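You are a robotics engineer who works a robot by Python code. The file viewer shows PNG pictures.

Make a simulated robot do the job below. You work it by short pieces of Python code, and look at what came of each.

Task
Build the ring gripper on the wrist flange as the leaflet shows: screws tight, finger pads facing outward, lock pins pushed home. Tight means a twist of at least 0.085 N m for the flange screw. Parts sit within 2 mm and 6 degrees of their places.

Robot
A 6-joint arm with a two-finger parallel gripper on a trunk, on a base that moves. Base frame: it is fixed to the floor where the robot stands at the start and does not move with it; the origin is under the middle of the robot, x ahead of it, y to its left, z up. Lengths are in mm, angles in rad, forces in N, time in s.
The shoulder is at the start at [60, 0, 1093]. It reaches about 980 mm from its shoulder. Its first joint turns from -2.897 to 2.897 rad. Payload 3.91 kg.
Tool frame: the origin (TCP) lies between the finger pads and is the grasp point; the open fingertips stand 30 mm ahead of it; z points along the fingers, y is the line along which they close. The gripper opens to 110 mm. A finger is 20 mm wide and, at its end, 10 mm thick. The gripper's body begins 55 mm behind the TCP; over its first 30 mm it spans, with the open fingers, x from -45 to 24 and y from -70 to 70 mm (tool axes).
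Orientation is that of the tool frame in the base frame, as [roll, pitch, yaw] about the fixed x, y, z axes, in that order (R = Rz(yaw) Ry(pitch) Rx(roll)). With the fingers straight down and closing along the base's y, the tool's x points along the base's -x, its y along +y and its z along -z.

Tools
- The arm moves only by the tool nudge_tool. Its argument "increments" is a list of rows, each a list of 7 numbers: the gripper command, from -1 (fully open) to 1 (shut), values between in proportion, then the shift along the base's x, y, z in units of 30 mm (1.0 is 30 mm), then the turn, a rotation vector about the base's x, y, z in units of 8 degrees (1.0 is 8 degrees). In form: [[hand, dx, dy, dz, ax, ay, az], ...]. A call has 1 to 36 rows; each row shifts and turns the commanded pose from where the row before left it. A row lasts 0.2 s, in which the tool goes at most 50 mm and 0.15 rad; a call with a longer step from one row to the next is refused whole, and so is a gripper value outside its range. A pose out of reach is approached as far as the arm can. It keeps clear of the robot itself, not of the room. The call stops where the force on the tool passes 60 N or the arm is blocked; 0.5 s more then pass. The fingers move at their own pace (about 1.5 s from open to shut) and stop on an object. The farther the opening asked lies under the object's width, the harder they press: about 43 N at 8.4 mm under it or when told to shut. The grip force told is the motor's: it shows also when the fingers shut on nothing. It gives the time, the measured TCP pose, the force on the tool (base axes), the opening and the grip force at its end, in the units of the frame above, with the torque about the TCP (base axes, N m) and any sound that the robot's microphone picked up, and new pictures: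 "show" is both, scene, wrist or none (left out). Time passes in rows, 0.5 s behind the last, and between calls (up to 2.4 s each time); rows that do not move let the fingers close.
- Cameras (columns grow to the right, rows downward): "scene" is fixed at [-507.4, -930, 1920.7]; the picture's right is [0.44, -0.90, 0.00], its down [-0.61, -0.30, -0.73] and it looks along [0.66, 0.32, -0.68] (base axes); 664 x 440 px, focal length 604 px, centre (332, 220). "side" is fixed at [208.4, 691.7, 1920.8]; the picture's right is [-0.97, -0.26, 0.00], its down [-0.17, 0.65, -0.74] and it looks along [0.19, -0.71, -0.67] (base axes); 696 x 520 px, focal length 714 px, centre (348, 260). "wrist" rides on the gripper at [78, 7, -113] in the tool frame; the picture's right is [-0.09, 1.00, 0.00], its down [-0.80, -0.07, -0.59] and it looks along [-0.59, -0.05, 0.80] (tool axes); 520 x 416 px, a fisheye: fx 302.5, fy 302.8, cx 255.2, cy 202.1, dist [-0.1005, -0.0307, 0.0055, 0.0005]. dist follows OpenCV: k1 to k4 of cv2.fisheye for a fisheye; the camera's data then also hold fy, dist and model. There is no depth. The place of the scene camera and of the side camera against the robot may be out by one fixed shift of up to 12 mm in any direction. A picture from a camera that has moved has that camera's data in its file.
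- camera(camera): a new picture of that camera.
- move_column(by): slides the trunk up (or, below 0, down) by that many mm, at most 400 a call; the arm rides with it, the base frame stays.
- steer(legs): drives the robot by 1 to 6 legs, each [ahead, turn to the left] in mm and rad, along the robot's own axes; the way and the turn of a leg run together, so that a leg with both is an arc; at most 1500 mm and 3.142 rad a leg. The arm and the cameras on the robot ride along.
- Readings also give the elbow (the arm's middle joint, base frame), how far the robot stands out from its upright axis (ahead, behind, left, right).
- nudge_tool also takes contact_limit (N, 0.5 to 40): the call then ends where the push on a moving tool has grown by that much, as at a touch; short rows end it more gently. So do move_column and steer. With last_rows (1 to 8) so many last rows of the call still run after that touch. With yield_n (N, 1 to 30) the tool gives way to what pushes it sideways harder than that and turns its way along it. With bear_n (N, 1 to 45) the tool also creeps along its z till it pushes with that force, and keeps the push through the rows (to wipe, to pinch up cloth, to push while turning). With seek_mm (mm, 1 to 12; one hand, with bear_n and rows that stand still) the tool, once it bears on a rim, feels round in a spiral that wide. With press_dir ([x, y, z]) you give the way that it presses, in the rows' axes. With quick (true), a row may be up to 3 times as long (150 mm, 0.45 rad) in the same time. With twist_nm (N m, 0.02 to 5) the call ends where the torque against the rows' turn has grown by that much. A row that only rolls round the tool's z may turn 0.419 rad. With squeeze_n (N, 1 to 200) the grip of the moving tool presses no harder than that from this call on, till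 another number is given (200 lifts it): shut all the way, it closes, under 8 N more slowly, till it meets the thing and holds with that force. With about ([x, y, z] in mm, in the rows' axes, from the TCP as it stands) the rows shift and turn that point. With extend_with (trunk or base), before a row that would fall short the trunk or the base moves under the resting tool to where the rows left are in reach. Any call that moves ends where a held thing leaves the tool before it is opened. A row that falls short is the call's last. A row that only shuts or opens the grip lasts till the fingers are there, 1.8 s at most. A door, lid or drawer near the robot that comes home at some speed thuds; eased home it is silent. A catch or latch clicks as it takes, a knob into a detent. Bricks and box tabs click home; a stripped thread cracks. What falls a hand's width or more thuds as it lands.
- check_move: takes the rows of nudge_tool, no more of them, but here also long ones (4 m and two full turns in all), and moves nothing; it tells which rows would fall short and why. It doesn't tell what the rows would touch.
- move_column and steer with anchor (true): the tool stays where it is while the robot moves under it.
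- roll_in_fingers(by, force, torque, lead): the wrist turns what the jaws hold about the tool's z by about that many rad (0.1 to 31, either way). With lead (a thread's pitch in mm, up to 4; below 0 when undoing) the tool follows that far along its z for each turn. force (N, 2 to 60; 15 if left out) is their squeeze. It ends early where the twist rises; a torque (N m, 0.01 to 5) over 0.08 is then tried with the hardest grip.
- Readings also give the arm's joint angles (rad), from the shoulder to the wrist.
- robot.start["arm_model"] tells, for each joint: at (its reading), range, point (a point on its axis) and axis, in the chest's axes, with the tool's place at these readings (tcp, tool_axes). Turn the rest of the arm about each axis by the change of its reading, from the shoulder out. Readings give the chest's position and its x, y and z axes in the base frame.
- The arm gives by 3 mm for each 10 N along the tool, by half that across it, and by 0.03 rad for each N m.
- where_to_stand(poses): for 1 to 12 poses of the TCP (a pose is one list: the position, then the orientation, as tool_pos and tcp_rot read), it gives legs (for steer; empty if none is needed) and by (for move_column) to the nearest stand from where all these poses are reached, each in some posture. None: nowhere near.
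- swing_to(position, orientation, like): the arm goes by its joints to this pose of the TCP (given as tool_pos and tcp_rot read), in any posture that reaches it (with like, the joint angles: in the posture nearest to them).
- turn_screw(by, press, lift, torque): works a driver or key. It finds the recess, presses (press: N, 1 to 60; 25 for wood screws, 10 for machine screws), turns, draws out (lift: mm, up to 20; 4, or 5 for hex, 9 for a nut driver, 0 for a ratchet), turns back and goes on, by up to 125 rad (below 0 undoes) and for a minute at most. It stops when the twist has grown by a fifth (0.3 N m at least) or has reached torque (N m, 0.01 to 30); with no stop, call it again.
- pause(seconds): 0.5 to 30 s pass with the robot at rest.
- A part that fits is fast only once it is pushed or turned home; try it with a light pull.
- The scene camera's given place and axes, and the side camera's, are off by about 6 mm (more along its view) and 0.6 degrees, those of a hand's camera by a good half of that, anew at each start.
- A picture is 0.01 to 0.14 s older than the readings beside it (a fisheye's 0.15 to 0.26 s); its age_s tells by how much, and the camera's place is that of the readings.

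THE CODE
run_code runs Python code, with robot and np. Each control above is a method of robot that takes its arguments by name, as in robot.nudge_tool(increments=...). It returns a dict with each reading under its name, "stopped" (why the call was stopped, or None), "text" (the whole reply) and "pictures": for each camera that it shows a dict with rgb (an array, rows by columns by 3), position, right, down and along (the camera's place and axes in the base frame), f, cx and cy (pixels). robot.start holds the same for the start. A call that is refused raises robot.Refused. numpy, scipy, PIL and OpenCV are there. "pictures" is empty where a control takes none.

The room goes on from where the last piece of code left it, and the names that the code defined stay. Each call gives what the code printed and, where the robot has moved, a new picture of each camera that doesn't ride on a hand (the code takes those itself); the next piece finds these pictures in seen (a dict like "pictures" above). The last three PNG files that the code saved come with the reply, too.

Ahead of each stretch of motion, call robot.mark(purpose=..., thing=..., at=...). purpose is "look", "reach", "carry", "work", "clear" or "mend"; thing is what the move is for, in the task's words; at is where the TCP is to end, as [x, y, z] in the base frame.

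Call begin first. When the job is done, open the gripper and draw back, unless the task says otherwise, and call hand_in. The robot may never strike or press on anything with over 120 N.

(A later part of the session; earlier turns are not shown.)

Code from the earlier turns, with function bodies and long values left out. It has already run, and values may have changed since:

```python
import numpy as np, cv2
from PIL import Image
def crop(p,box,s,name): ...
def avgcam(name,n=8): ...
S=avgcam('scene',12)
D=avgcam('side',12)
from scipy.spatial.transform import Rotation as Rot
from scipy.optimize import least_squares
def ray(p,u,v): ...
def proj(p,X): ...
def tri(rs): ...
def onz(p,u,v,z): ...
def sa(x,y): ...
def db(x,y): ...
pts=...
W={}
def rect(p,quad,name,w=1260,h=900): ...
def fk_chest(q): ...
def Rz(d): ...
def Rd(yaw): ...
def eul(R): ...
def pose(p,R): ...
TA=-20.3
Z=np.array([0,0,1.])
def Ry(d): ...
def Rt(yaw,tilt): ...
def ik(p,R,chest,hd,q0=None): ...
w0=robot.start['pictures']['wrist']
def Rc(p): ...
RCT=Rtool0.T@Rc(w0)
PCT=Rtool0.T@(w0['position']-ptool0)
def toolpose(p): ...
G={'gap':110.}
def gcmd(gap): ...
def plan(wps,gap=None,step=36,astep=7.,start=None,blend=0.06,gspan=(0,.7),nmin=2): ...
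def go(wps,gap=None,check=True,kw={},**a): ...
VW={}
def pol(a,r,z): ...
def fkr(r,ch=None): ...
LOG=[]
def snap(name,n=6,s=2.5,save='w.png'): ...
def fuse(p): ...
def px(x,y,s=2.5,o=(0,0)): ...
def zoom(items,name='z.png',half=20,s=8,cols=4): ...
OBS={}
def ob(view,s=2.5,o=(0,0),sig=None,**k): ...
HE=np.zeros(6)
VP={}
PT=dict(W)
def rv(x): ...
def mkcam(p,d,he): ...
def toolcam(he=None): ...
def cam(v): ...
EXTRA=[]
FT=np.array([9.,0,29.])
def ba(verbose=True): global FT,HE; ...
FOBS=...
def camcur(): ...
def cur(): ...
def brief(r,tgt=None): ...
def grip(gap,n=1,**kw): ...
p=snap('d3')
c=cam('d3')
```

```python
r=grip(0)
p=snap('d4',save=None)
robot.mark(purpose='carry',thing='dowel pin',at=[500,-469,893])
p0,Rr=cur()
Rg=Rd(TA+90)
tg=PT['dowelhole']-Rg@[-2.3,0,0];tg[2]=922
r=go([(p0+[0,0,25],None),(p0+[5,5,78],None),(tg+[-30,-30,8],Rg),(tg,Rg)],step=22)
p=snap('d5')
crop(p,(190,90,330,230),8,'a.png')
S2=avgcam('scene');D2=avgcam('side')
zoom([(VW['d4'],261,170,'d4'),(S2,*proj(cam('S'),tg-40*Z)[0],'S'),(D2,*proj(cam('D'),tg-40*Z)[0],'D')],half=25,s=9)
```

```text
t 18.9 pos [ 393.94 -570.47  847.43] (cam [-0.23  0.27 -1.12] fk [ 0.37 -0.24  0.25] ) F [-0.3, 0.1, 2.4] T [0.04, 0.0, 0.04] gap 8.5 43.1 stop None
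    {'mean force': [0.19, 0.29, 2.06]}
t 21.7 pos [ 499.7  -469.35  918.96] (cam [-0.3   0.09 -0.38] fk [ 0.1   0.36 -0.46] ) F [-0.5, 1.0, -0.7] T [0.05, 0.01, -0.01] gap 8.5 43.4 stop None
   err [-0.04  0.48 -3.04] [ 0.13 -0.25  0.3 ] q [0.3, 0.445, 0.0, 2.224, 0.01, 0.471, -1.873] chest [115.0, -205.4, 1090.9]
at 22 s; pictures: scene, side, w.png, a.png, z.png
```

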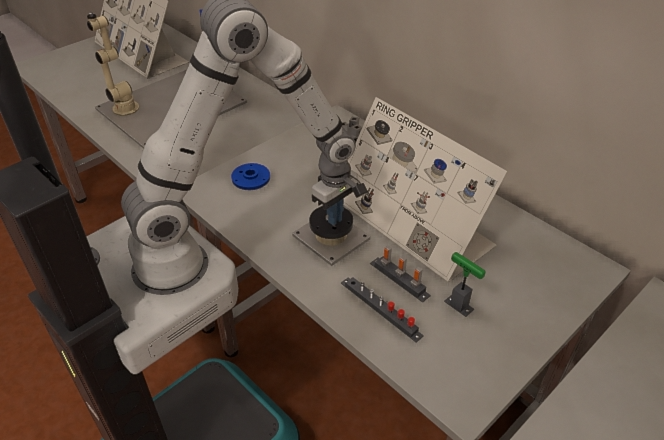

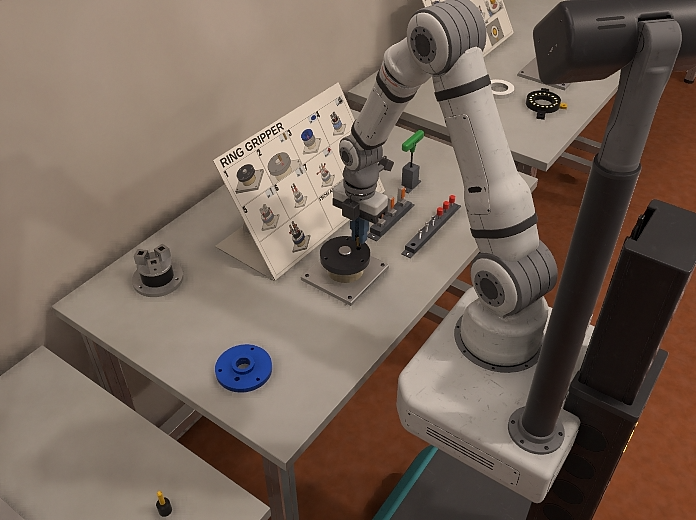

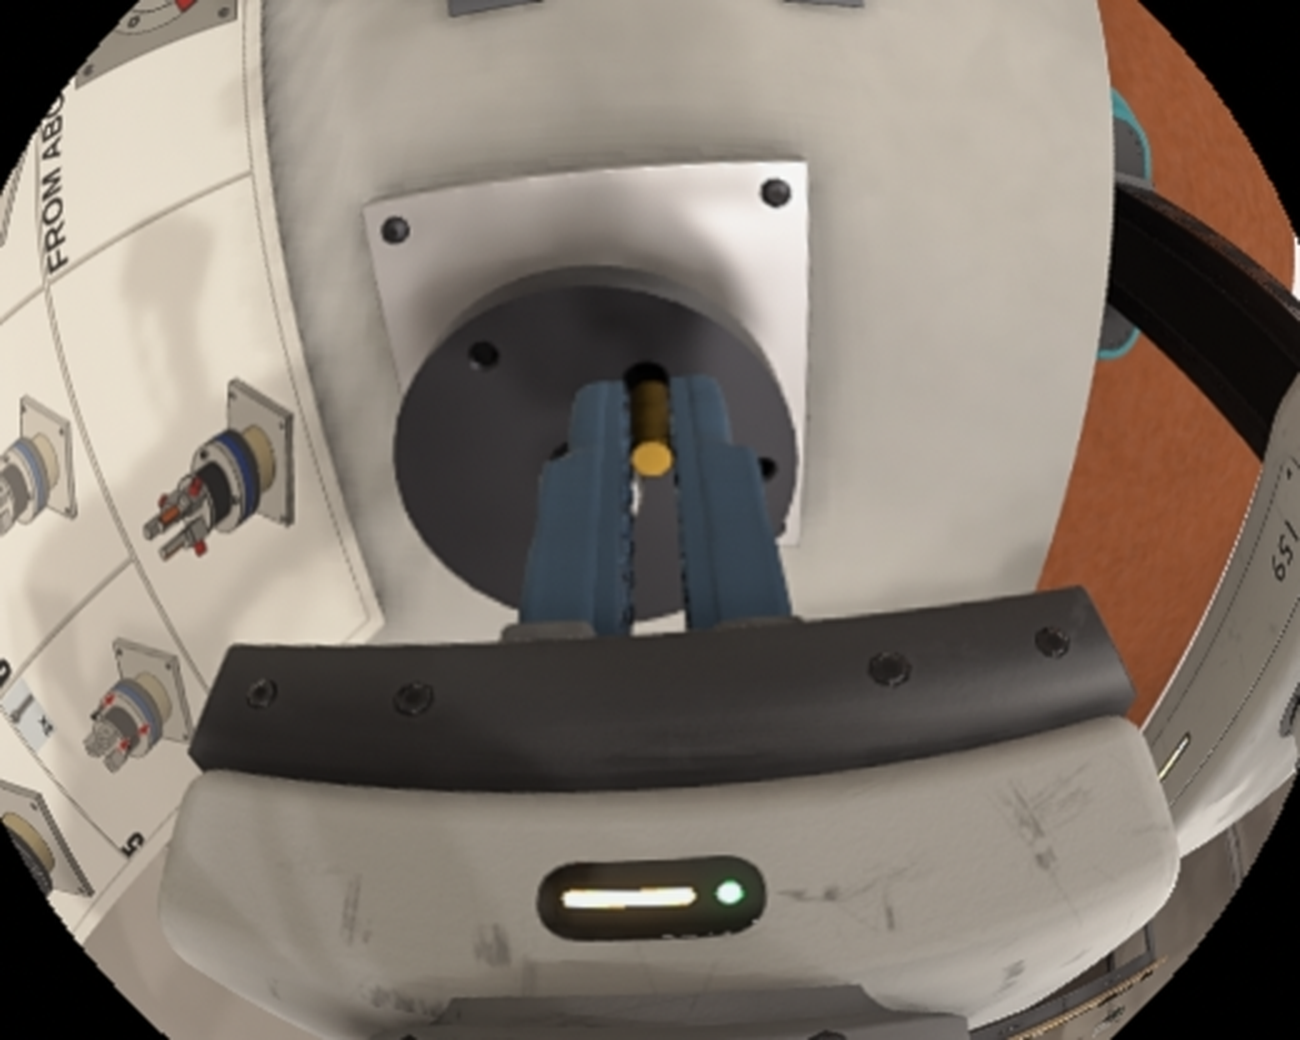

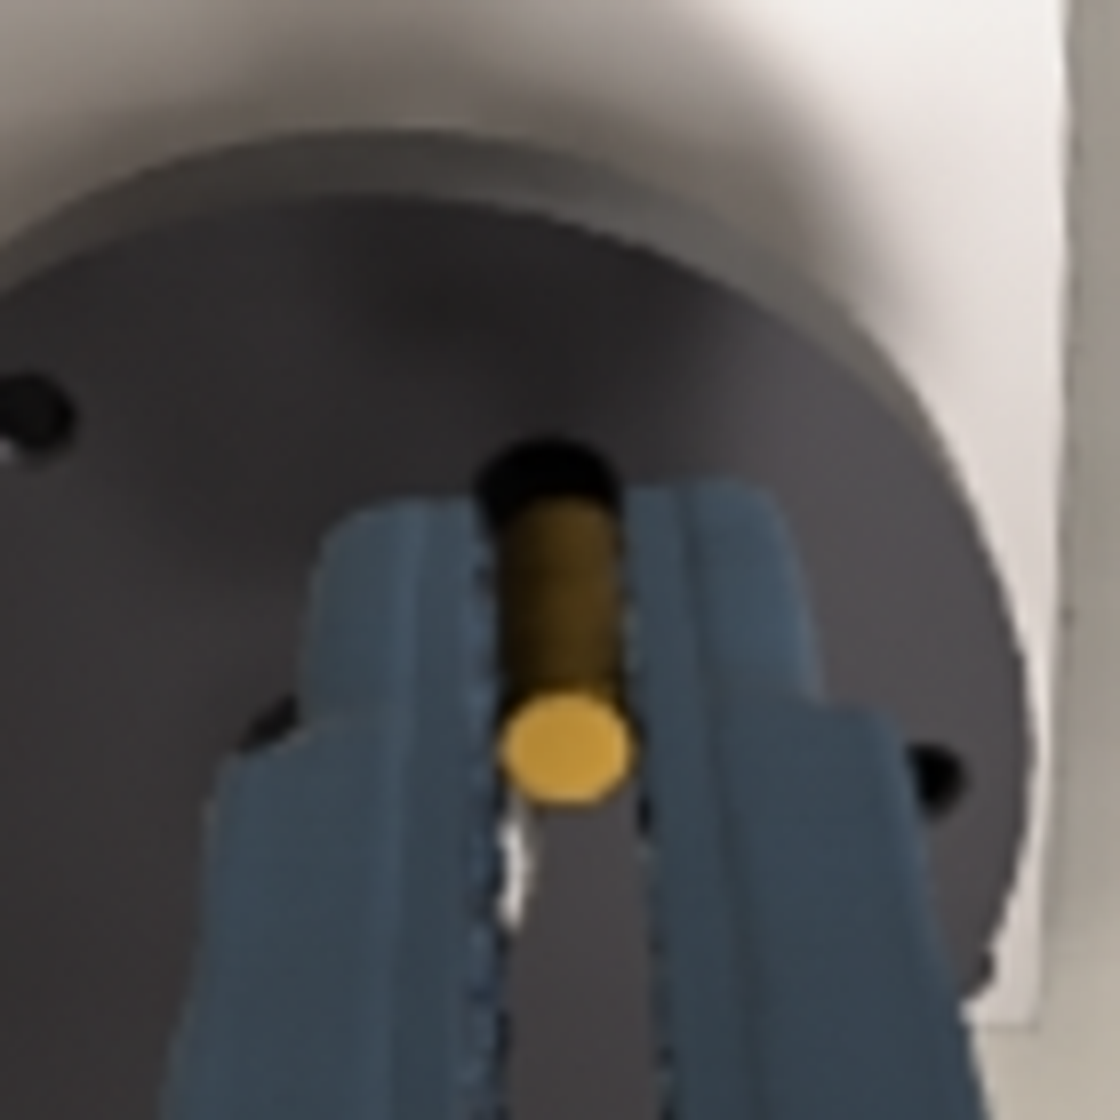

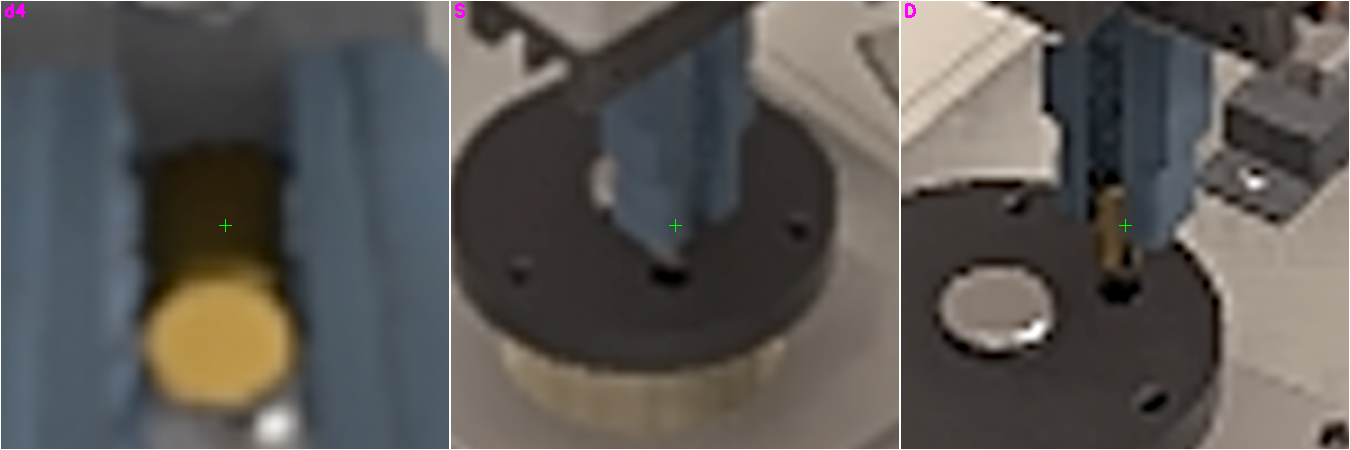

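```python
ob('d5',b2=(775,192),b3=(395,230),h2=(483,354),mb=(250,173),fc=(47,286),TL=(88,71),BL=(224,13))
ob('d5',8,(190,90),dowelhole=(548,497),h1=(922,780),sig=.8)
ba(['dowel','s1','dowelhole','boss','r1','h1','h2','h3'])
def tplane(u,v,y=0.):
    o,d=ray(toolcam(),u,v);return o+d*(y-o[1])/d[1]
def tz(u,v,z):
    o,d=ray(toolcam(),u,v);return o+d*(z-o[2])/d[2]
def intool(v,X): c=cam(v);return c['tR'].T@(np.array(X)-c['tp'])
print('hole in tool',intool('d5',PT['dowelhole']),'dowel d3',intool('d3',PT['dowel']))
for z in (19,21.5): print('top',tz(*px(567,748,8,(190,90)),z))
for z in (42,45,48,51): print('bottom near edge',tz(*px(556,490,8,(190,90)),z))
c=cam('d5');cD=cam('D');u0=proj(cD,c['tp']+c['tR']@[0,0,40])[0].round()
def big(p,u0,half,s,name,marks=[],g=.6):
    w=2*half*s;M=np.array([[1/s,0,u0[0]-half],[0,1/s,u0[1]-half]])
    t=cv2.warpAffine(p['rgb'],M,(w,w),flags=cv2.INTER_CUBIC|cv2.WARP_INVERSE_MAP);t=(255*(t/255.)**g).astype(np.uint8).copy()
    for m in marks:
        q=((np.array(m)-u0+half)*s).round().astype(int);cv2.circle(t,(int(q[0]),int(q[1])),2,(0,255,0),-1)
    Image.fromarray(t).save(name);return lambda x,y:(u0[0]-half+x/s,u0[1]-half+y/s)
fD=big(D2,u0,16,28,'a.png',proj(cD,[c['tp']+c['tR']@X for X in [(-4.5,0,21.5),(-4.5,0,45),(0,0,45),(-10,4.2,30),(-10,-4.2,30)]]+[PT['dowelhole']]))
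fW=big(VW['d5'],np.array([260,168]),30,15,'b.png',g=.45)
```

```text
D [-3.5  17.76 11.91  0.11 -0.09  0.19] rms 0.19 []
S [ 3.89 -8.37 -4.03 -0.29 -0.06 -0.23] rms 0.11 []
d1 [ 0.44  0.39 -0.31  0.1  -0.   -0.08] rms 0.34 [('fc', [-0.6, -1.1])]
d2 [ 0.85  0.53  0.68  0.02 -0.05 -0.28] rms 0.33 []
d3 [-0.57 -1.08 -0.05 -0.02 -0.03  0.13] rms 0.31 []
d5 [-0.85 -0.45 -0.06 -0.05  0.03  0.02] rms 0.30 []
leaf [ 0.09  0.31 -0.18  0.02  0.01  0.05] rms 0.31 []
HE [ 5.28 -1.62 -0.57 -0.12 -0.24  0.49] [0.9  0.52 1.02 0.15 0.16 0.14] FT [10.05  0.96 29.  ]
boss [ 527.64 -444.84  867.88] [0.95 0.92 1.56]
dowel [ 393.97 -568.61  823.93] [0.51 0.71 1.5 ]
dowelhole [ 501.77 -466.23  861.34] [0.74 0.79 1.42]
h1 [ 483.93 -427.94  861.33] [0.75 0.92 1.42]
h2 [ 535.5  -491.01  861.33] [0.78 0.7  1.42]
h3 [ 564.52 -415.74  861.33] [1.15 1.19 1.42]
r1 [ 401.19 -547.44  798.67] [0.56 0.73 1.54]
s1 [ 382.83 -596.98  834.03] [0.48 0.68 1.44]
hole in tool [-4.2  -1.34 57.57] dowel d3 [-3.05  0.16 22.9 ]
top [-3.19 -0.19 19.  ]
top [-4.82 -0.29 21.5 ]
bottom near edge [ 4.07  0.07 42.  ]
bottom near edge [ 2.54 -0.03 45.  ]
bottom near edge [ 1.01 -0.13 48.  ]
bottom near edge [-0.52 -0.22 51.  ]
at 22 s; pictures: a.png, b.png
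```

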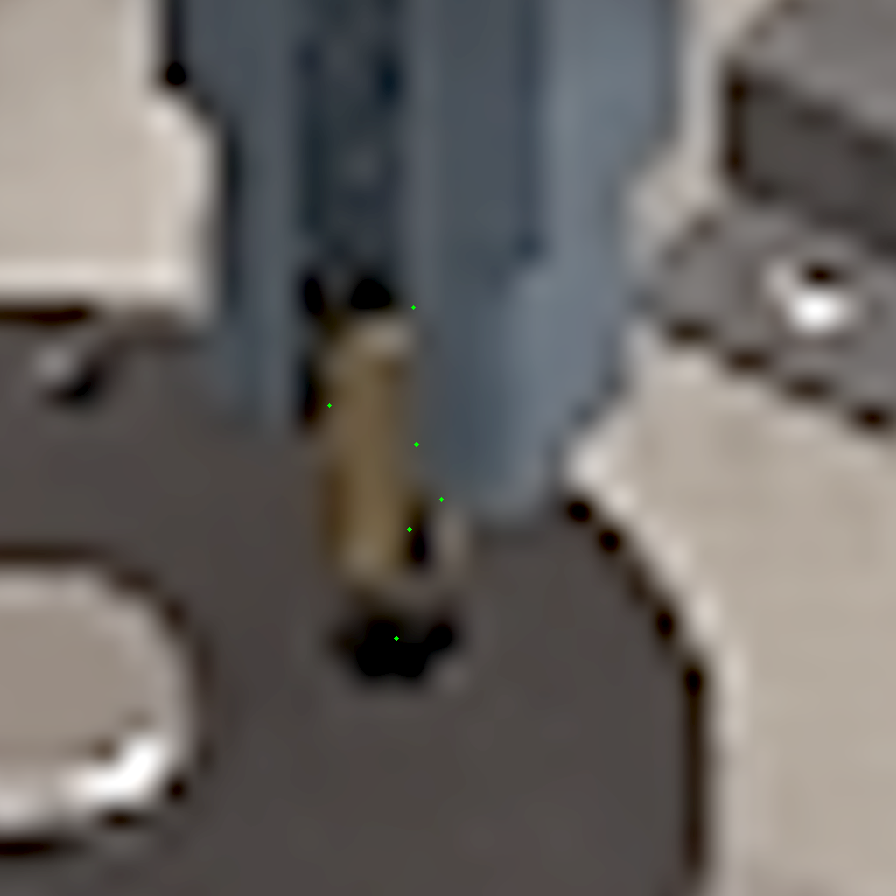

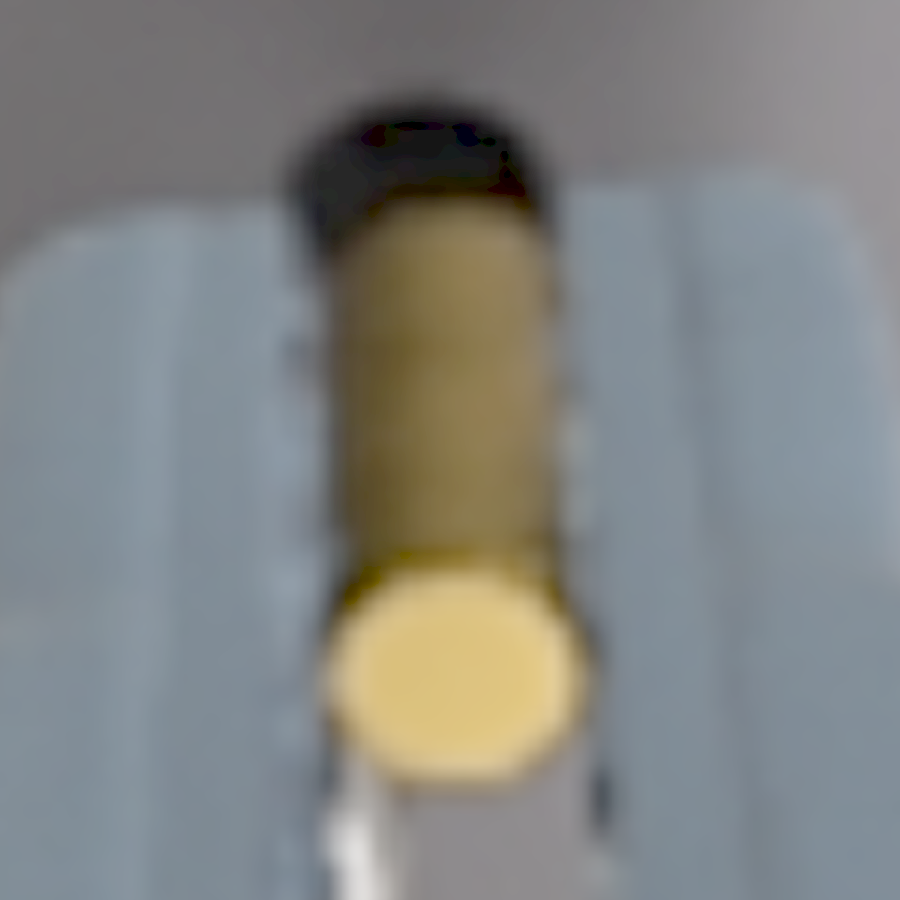

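```python
def rel(steps,gap=None,rot=None,**kw):
    g=G['gap'] if gap is None else gap
    rows=[[gcmd(g)]+(np.array(s,float)/30).tolist()+([0,0,0] if rot is None else (np.array(rot[i],float)/8).tolist()) for i,s in enumerate(steps)]
    r=robot.nudge_tool(increments=rows,**kw);G['gap']=g;brief(r);return r
robot.mark(purpose='carry',thing='dowel pin',at=[500,-470,895])
d=Rg@[-0.4,-1.1,0]
r=rel([d+[0,0,-2]]+[[0,0,-3]]*8,contact_limit=8)
p=snap('d6',save=None);crop(p,(190,90,330,230),6,'a.png')
```

```text
t 23.6 pos [ 500.38 -469.97  907.61] (cam [0.09 0.14 0.47] fk [ 0.39  0.08 -0.96] ) F [-0.8, -0.3, 1.2] T [-0.02, 0.0, 0.03] gap 8.5 42.5 stop stopped in row 7: the force on the tool changed by as much as was asked; the commanded pose now lies on the row's line, as far along as the tool got
    {'stopped in row 7': "the force on the tool changed by as much as was asked; the commanded pose now lies on the row's line, as far along as the tool got"}
at 24 s; pictures: scene, side, a.png
```

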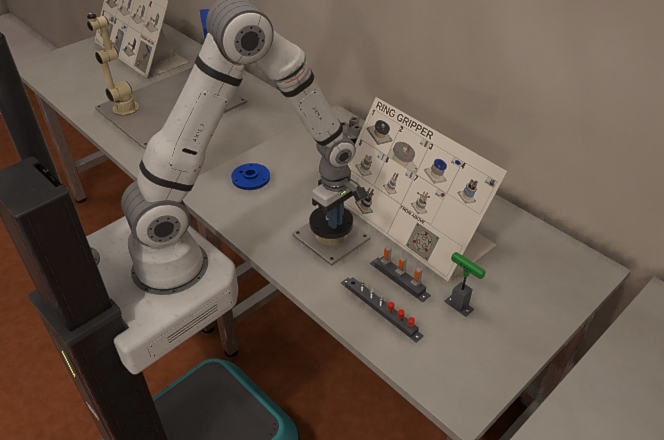

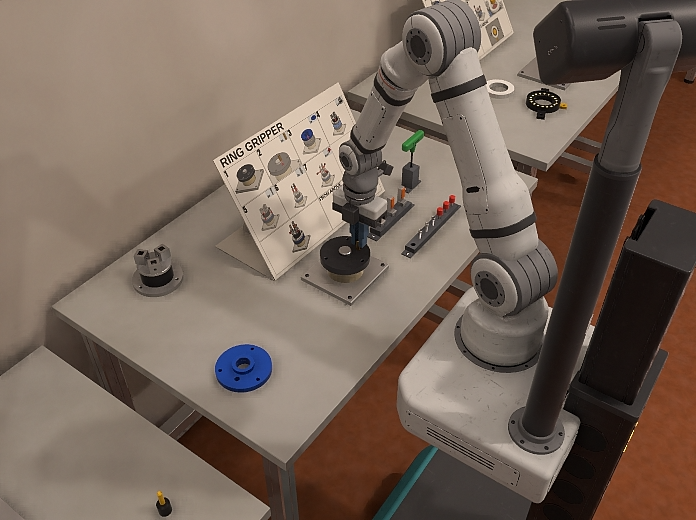

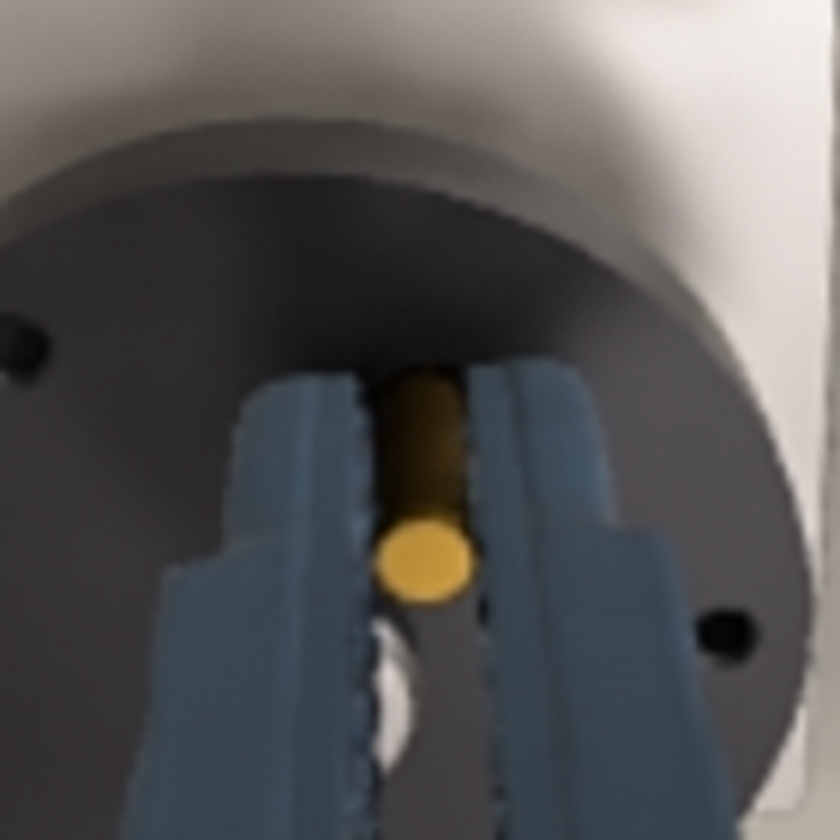

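```python
big(VW['d6'],np.array([260,168]),30,12,'b.png',g=.4)
robot.mark(purpose='work',thing='dowel pin',at=[500,-470,895])
r=rel([[0,0,0]]*2,bear_n=15,seek_mm=3)
print(r['text'])
p=snap('d7',save=None);crop(p,(190,90,330,230),6,'a.png')
```

```text
t 26.3 pos [ 499.78 -470.29  895.45] (cam [-0.49 -0.4   0.46] fk [ 0.67  0.41 -0.51] ) F [-1.8, 2.4, 1.0] T [0.06, -0.01, -0.01] gap 8.5 42.5 stop stopped in row 2: it sank and bears again, or is held from two sides; the commanded pose is now the measured one
    {'mean force': [-1.43, 0.14, 6.88], 'the tool went since the first touch': [0.1, -0.2, -11.4], 'stopped in row 2': 'it sank and bears again, or is held from two sides; the commanded pose is now the measured one'}
time_s: 26.3
tool_pos: [499.6, -470.3, 895.5]
tcp_rot: [3.134, 0.0, -1.923]
contact_force: [-1.8, 2.4, 1.0]
mean force: [-1.43, 0.14, 6.88]
wrist_torque: [0.06, -0.01, -0.01]
finger_gap: 8.5
grasp_force: 42.5
joint angles: [0.298, 0.504, 0.0, 2.22, -0.003, 0.422, -1.855]
elbow: [354.5, -359.7, 1425.2]
joints allow a turn about the tool's z of: [4.887, -1.047]
the tool went since the first touch: [0.1, -0.2, -11.4]
trunk travel left (down, up): [-517.0, 93.0]
robot x, y, heading: [115.3, -204.5, -0.341]
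stands out: [508.0, 260.0, 263.0, 263.0]
chest position: [114.8, -205.2, 1090.6]
chest axes: [[0.9425, -0.3341, 0.0001], [0.3341, 0.9425, -0.0001], [-0.0001, 0.0002, 1.0]]
stopped in row 2: it sank and bears again, or is held from two sides; the commanded pose is now the measured one
at 26 s; pictures: scene, side, b.png, a.png
```

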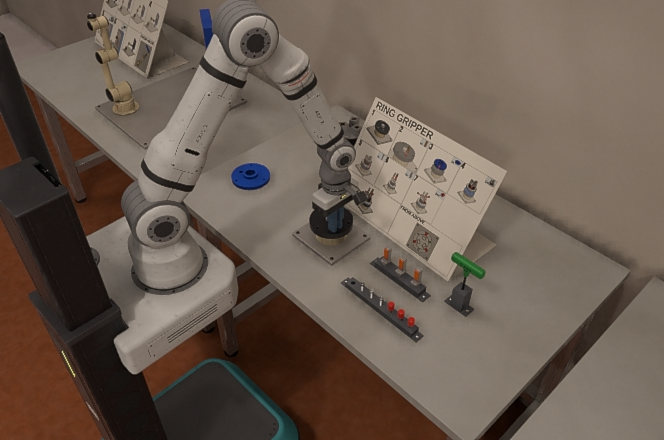

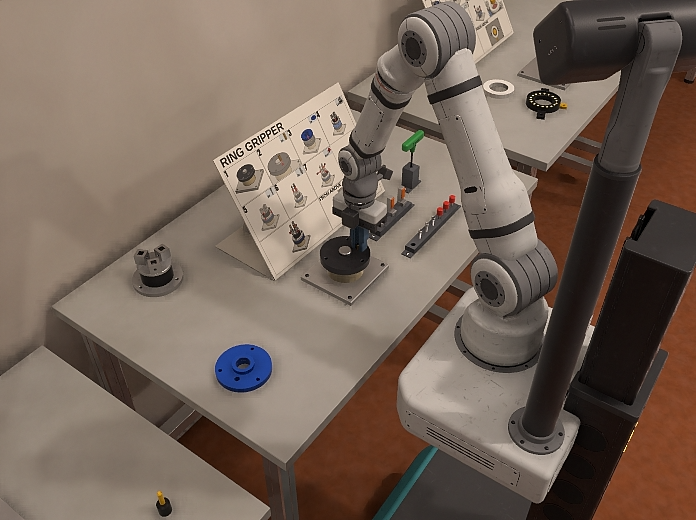

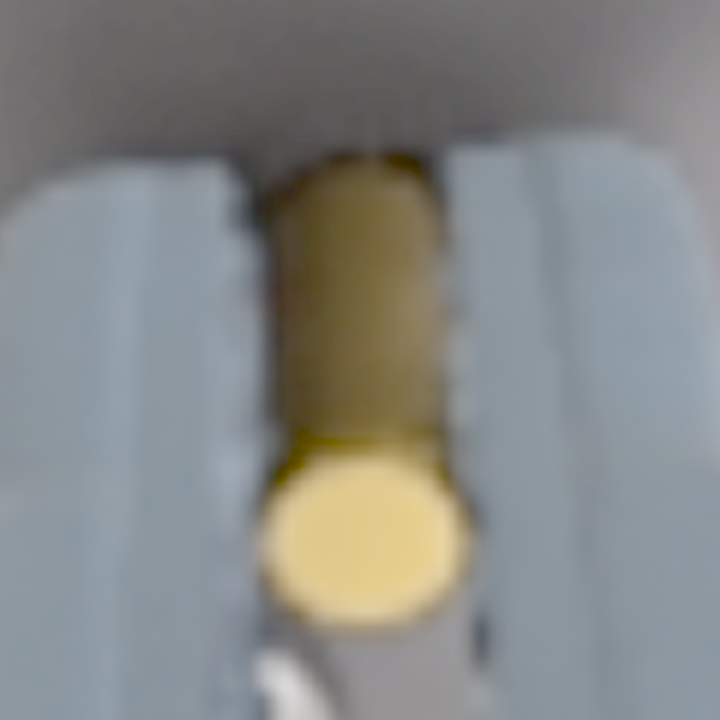

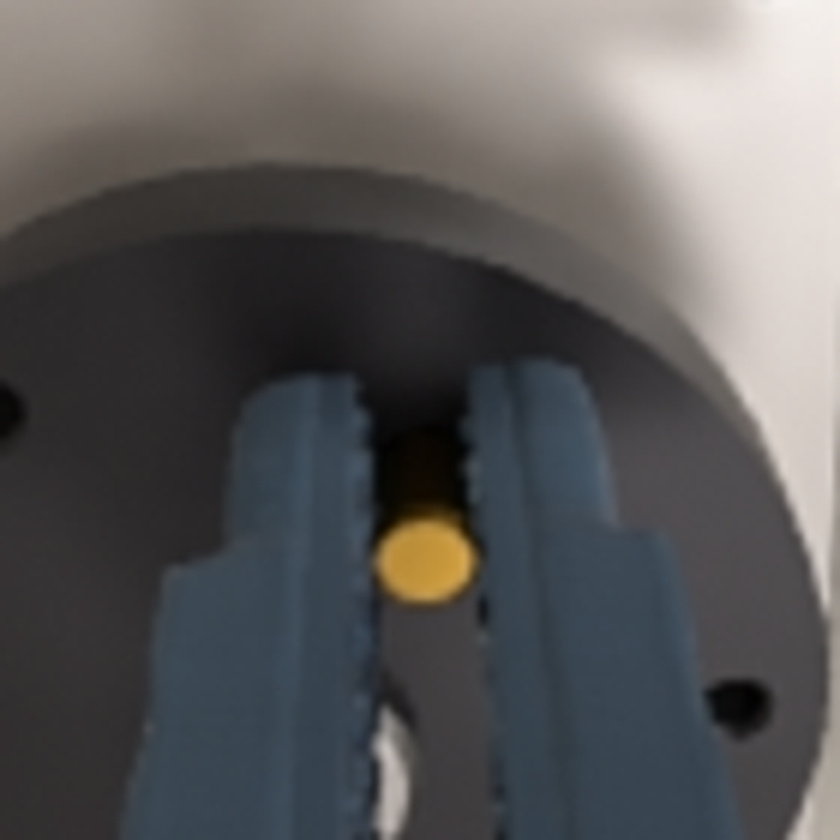

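```python
r=rel([[0,0,-2]]*6,contact_limit=24)
r=rel([[0,0,1]]*2+[[0,0,0]]*2,contact_limit=5)
p=snap('d8',save=None);crop(p,(190,90,330,230),6,'a.png')
```

```text
t 27.9 pos [ 499.5  -470.44  895.8 ] (cam [-0.01 -0.2   0.09] fk [-0.29 -0.04  0.22] ) F [-4.0, 1.7, 3.7] T [0.05, 0.06, 0.01] gap 8.5 42.7 stop stopped in row 6: the force on the tool changed by as much as was asked; the commanded pose now lies on the row's line, as far along as the tool got
    {'stopped in row 6': "the force on the tool changed by as much as was asked; the commanded pose now lies on the row's line, as far along as the tool got"}
t 28.9 pos [ 499.32 -470.29  896.06] (cam [-0.39  0.03 -0.25] fk [-0.09 -0.33  0.41] ) F [-3.3, -1.7, -0.3] T [-0.01, 0.11, 0.0] gap 8.5 42.7 stop None
    {'mean force': [-2.62, -0.57, -1.27]}
at 29 s; pictures: scene, side, a.png
```

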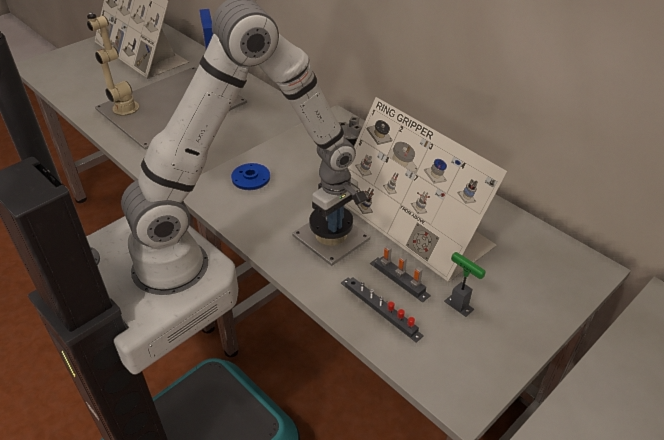

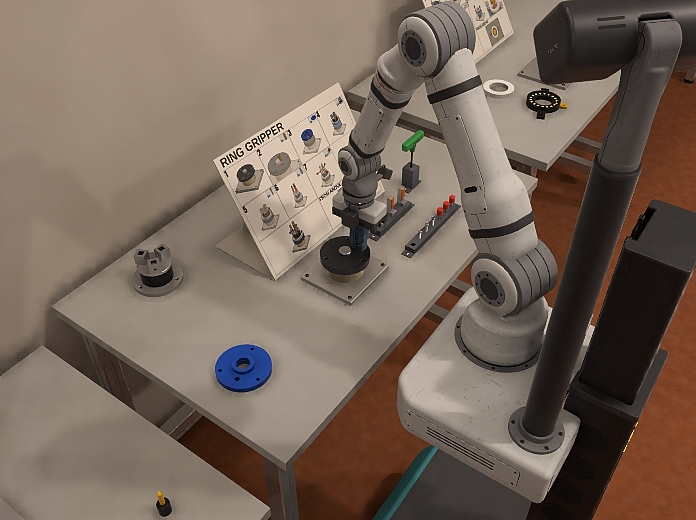

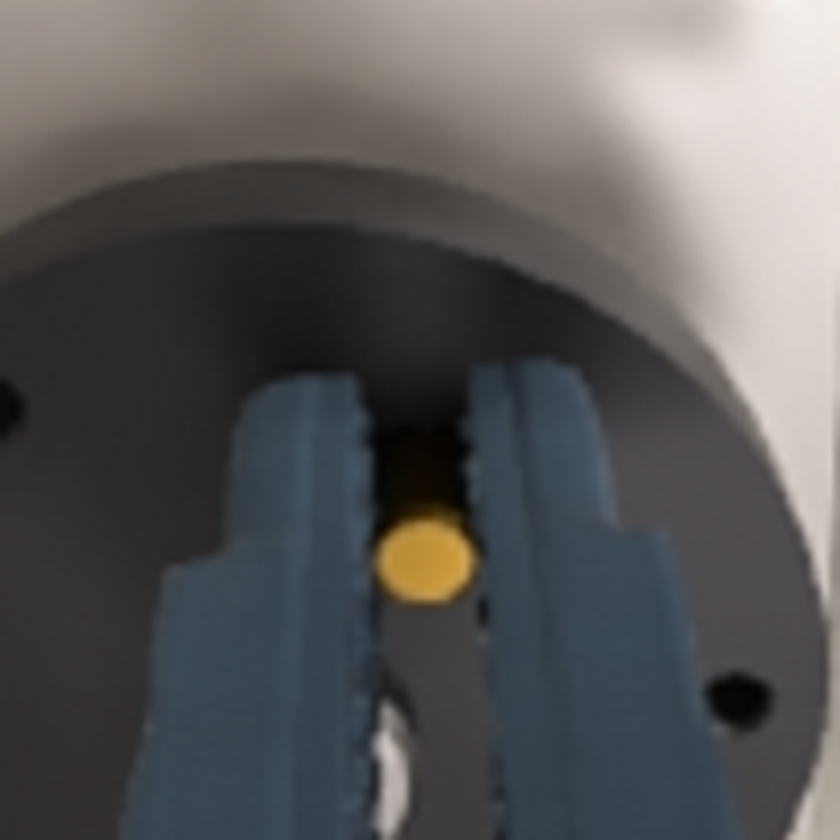

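```python
ob('d7',6,(190,90),h1=(738,706));ob('d6',6,(190,90),h1=(728,633))
ob('D',5,(110,230),ahub=(666,665),adow=(635,744),a1=(550,702),a2=(739,746),a3=(711,594),j1=(153,114),j2=(256,93),j3=(217,160),g1=(153,286),g2=(334,243))
ob('S',6,(220,100),ahub=(182,436),adow=(125,430),a1=(187,391),a2=(97,482),a3=(265,477),j1=(805,113),j2=(822,162),j3=(736,144),g2=(750,296))
def T2(n,vs=('S','D')): return tri([ray(cam(v),*OBS[(v,n)][:2]) for v in vs])
for n in ['ahub','adow','a1','a2','a3','j1','j2','j3','g2']: X,e=T2(n);PT[n]=X;print(n,X,np.round(e,1))
def ang(a,c): return np.degrees(np.arctan2(a[1]-c[1],a[0]-c[0])).round(1),np.hypot(a[1]-c[1],a[0]-c[0]).round(1)
ac=(PT['a1']+PT['a2']+PT['a3'])/3;print(ac,[ang(PT[n],ac) for n in('adow','a1','a2','a3')])
fc=(PT['h1']+PT['h2']+PT['h3'])/3;print(fc,[ang(PT[n],fc) for n in('dowelhole','h1','h2','h3')])
jc=(PT['j1']+PT['j2']+PT['j3'])/3;print(jc,[ang(PT[n],jc) for n in('j1','j2','j3','g2')])
for q in [(612,668),(720,662)]: print(ang(onz(cam('D'),*px(*q,5,(110,230)),PT['ahub'][2]),ac))
for q in [(527,690),(810,675)]: print(ang(onz(cam('D'),*px(*q,5,(110,230)),ac[2]),ac))
```

```text
ahub [ 651.57 -122.64  812.4 ] [0.4 0.4]
adow [652.35 -88.44 803.63] [0.2 0.2]
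a1 [693.1  -99.37 803.44] [0.4 0.4]
a2 [611.89 -97.97 803.77] [0.5 0.5]
a3 [ 650.89 -169.15  803.66] [0.3 0.3]
j1 [ 964.3  -314.58  870.28] [1.1 1.1]
j2 [ 927.14 -340.46  869.74] [0.6 0.6]
j3 [ 922.92 -294.4   870.14] [1.1 1.1]
g2 [ 890.04 -319.15  804.24] [1.5 1.5]
[ 651.96 -122.16  803.62] [(np.float64(89.3), np.float64(33.7)), (np.float64(29.0), np.float64(47.0)), (np.float64(148.9), np.float64(46.8)), (np.float64(-91.3), np.float64(47.0))]
[ 527.98 -444.89  861.33] [(np.float64(-140.9), np.float64(33.8)), (np.float64(158.9), np.float64(47.2)), (np.float64(-80.7), np.float64(46.7)), (np.float64(38.6), np.float64(46.7))]
[ 938.12 -316.48  870.05] [(np.float64(4.2), np.float64(26.2)), (np.float64(-114.6), np.float64(26.4)), (np.float64(124.5), np.float64(26.8)), (np.float64(-176.8), np.float64(48.2))]
(np.float64(17.3), np.float64(21.3))
(np.float64(-159.0), np.float64(21.9))
(np.float64(20.1), np.float64(56.2))
(np.float64(-162.2), np.float64(57.4))
at 29 s; pictures: none, as the robot has not moved
```

```python
robot.mark(purpose='clear',thing='dowel pin',at=[500,-470,935])
r=grip(20)
p0,_=cur()
robot.mark(purpose='reach',thing='blue adapter plate',at=[652,-122,836])
Ra=Rd(-91)
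r=go([(p0+[0,0,30],None),(np.array([520,-400,960]),Rd(30)),(np.array([625,-170,930]),Rd(-70)),(np.array([652,-122.3,880]),Ra)],gap=60,gspan=(.15,.7),astep=8)
p=snap('a1')
S2=avgcam('scene');D2=avgcam('side')
zoom([(S2,*proj(cam('S'),PT['dowelhole'])[0],'S'),(D2,*proj(cam('D'),PT['dowelhole'])[0],'D')],half=25,s=9)
```

```text
t 29.8 pos [ 501.1  -471.14  895.79] (cam [ 0.24 -0.2  -0.16] fk [-0.14  1.16  0.14] ) F [0.1, 0.4, 0.1] T [0.01, -0.02, 0.0] gap 20.5 0.1 stop None
    {'mean force': [-1.16, -0.14, -0.17]}
t 34.8 pos [ 650.32 -120.62  882.69] (cam [-0.92  0.87  0.1 ] fk [ 0.13 -0.49 -0.31] ) F [-0.3, -0.6, 0.2] T [0.02, 0.0, 0.0] gap 59.3 0.0 stop None
   err [-1.68  1.68  2.69] [-0.17 -0.05  0.  ] q [-0.557, 0.648, 0.0, 1.967, -0.007, 0.525, 1.81] chest [114.6, -205.5, 1092.1]
at 35 s; pictures: scene, side, w.png, z.png
```

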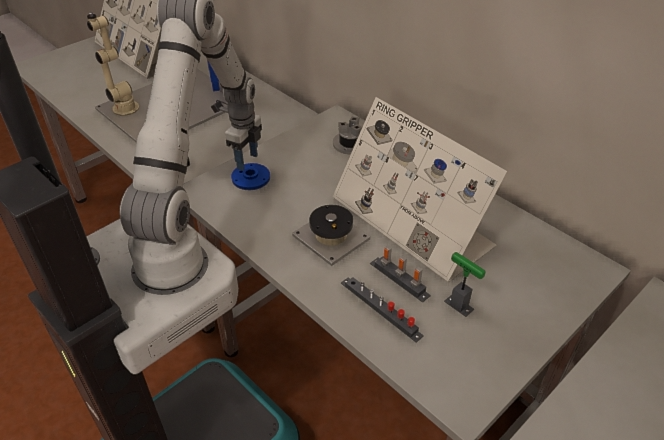

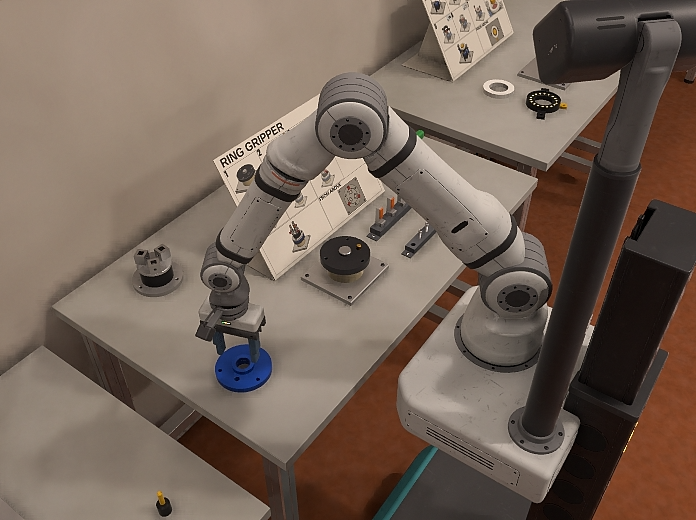

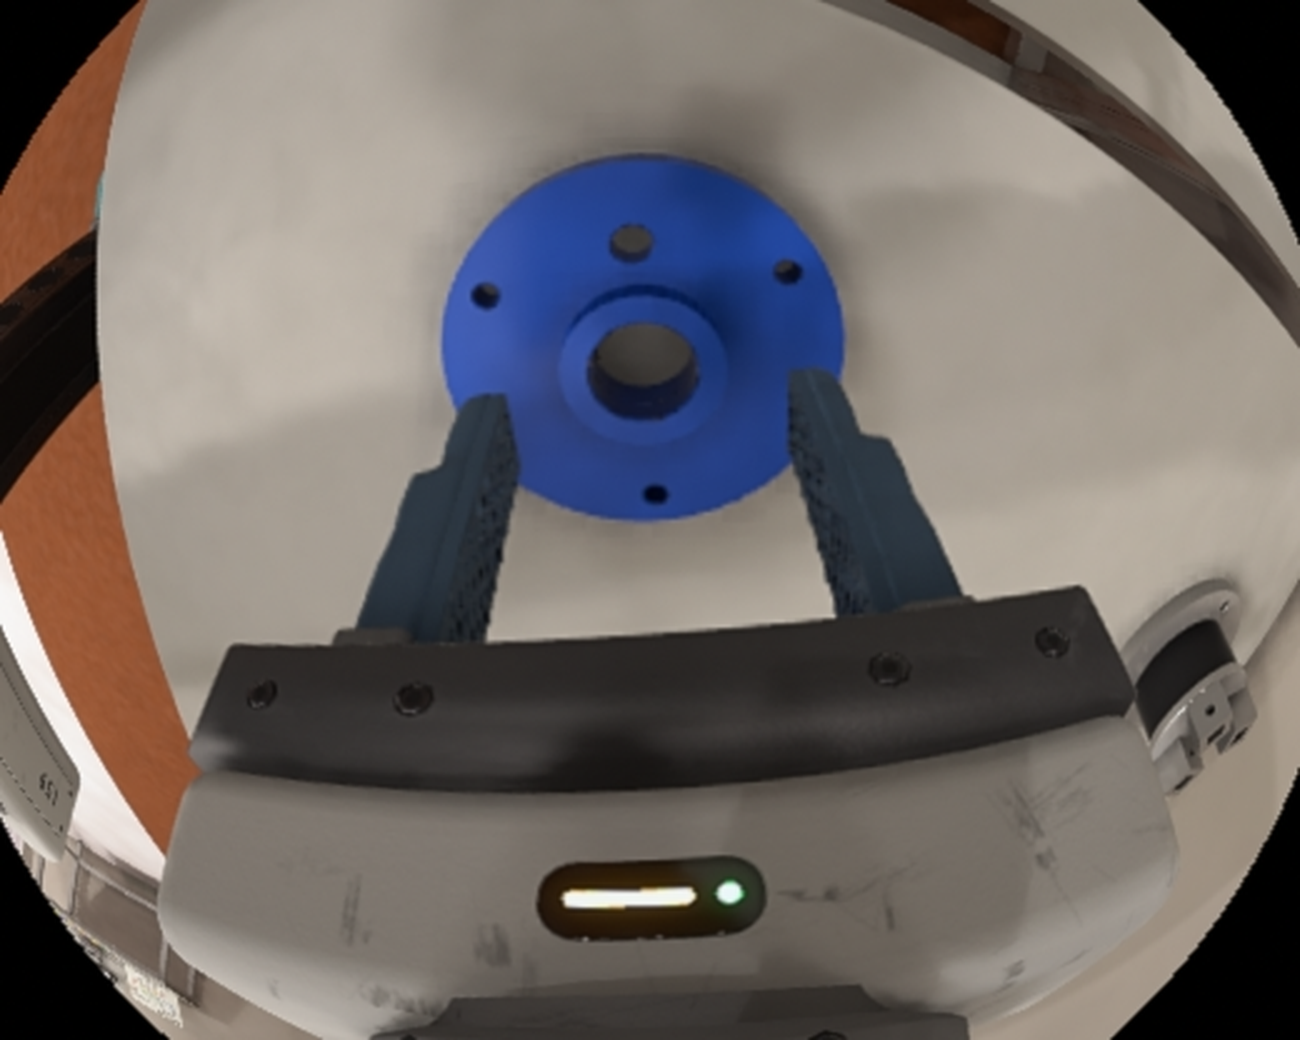

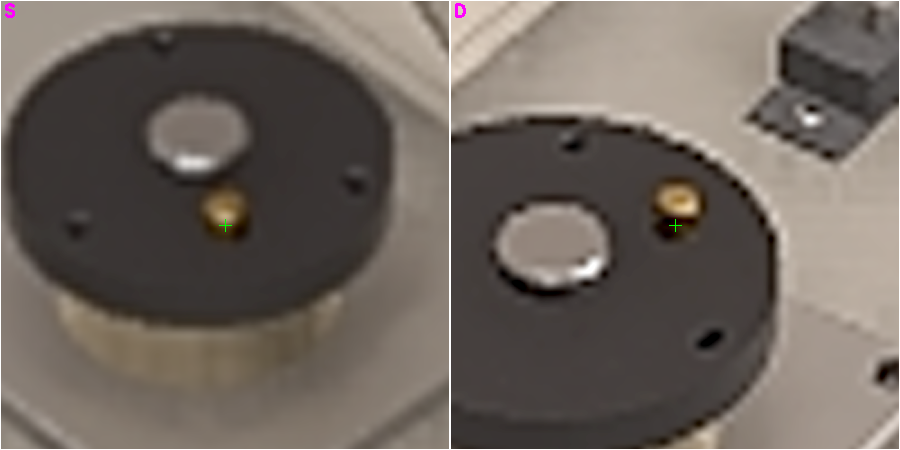

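```python
ob('a1',adow=(632,244),a1=(787.5,271.5),a2=(485.5,295.5),a3=(655,494),ahub=(643,371))
FOBS+=[(1,59.3,*px(789,371)),(-1,59.3,*px(505,394))]
EXTRA.append(lambda P:np.r_[np.array([P['a1'][2]-P['a2'][2],P['a3'][2]-P['a2'][2],P['adow'][2]-P['a2'][2]])/.1,((P['a1']+P['a2']+P['a3'])/3-P['ahub'])[:2]/.2,((P['h1']+P['h2']+P['h3'])/3-P['boss'])[:2]/.15,
   np.diff([np.linalg.norm(P[a]-P[b]) for a,b in[('a1','a2'),('a2','a3'),('a3','a1'),('h1','h2'),('h2','h3'),('h3','h1')]])/.1])
ba(['ahub','adow','a1','a2','a3','dowelhole','boss','r1','h1','h2','h3'])
ac=(PT['a1']+PT['a2']+PT['a3'])/3;print(ac,[ang(PT[n],ac) for n in('adow','a1','a2','a3')],intool('a1',ac))
fc=(PT['h1']+PT['h2']+PT['h3'])/3;print(fc,[ang(PT[n],fc) for n in('dowelhole','h1','h2','h3')])
```

```text
D [-4.21  4.31  4.25  0.15 -0.13  0.25] rms 0.19 []
S [  6.01  -9.   -12.51  -0.2   -0.23  -0.2 ] rms 0.13 []
a1 [ 0.07  0.24 -0.23  0.01 -0.    0.01] rms 0.14 []
d1 [ 0.34  0.27 -0.5   0.11  0.02 -0.08] rms 0.35 [('fc', [-0.5, -1.1])]
d2 [ 0.86  0.8   0.81  0.04 -0.05 -0.27] rms 0.33 []
d3 [-0.46 -0.72  0.2  -0.02 -0.04  0.13] rms 0.31 []
d5 [-1.7  -0.59  0.01 -0.06  0.03  0.03] rms 0.31 []
d6 [ 0.11 -0.01  0.   -0.   -0.   -0.  ] rms 0.05 []
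d7 [ 0.06 -0.    0.01  0.   -0.   -0.  ] rms 0.03 []
leaf [ 0.06 -0.   -0.15 -0.01  0.    0.03] rms 0.30 []
HE [ 5.93 -1.5  -0.59 -0.05 -0.28  0.43] [0.86 0.44 1.01 0.13 0.15 0.11] FT [10.57  1.   29.03]
a1 [ 689.33 -103.87  807.65] [0.56 0.76 1.59]
a2 [ 608.57 -101.74  807.65] [0.55 0.74 1.59]
a3 [ 647.1  -172.74  807.65] [0.53 0.73 1.59]
adow [649.16 -92.62 807.65] [0.57 0.76 1.59]
ahub [ 648.32 -126.14  816.13] [0.51 0.73 1.66]
boss [ 526.14 -446.28  869.57] [0.38 0.45 1.36]
dowelhole [ 500.28 -467.7   863.35] [0.48 0.55 1.25]
h1 [ 482.53 -429.77  863.34] [0.39 0.48 1.25]
h2 [ 533.67 -492.3   863.35] [0.42 0.48 1.25]
h3 [ 562.25 -416.76  863.35] [0.46 0.51 1.26]
r1 [ 400.71 -548.34  800.61] [0.49 0.64 1.41]
[ 648.33 -126.12  807.65] [(np.float64(88.6), np.float64(33.5)), (np.float64(28.5), np.float64(46.6)), (np.float64(148.5), np.float64(46.6)), (np.float64(-91.5), np.float64(46.6))] [-5.56 -2.02 74.82]
[ 526.15 -446.28  863.35] [(np.float64(-140.4), np.float64(33.6)), (np.float64(159.3), np.float64(46.6)), (np.float64(-80.7), np.float64(46.6)), (np.float64(39.3), np.float64(46.6))]
at 35 s; pictures: none, as the robot has not moved
```

```python
Ra=Rd(-91.4)
robot.mark(purpose='reach',thing='blue adapter plate',at=[648.3,-126.1,840])
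r=go([(np.array([648.3,-126.1,840]),Ra)],step=16)
p=snap('a2');c=cam('a2')
zoom([(p,*proj(c,PT[n])[0],n) for n in('adow','a1','a2','a3')])
```

```text
t 36.2 pos [ 648.89 -126.21  841.86] (cam [ 0.3   0.46 -0.48] fk [-0.21 -0.37  0.13] ) F [-0.2, 2.0, 4.5] T [0.01, -0.11, 0.0] gap 59.3 0.1 stop None
   err [ 0.59 -0.11  1.86] [ 0.32  0.15 -0.03] q [-0.543, 0.731, 0.0, 1.967, 0.014, 0.445, 1.785] chest [114.4, -205.7, 1092.2]
at 36 s; pictures: scene, side, w.png, z.png
```

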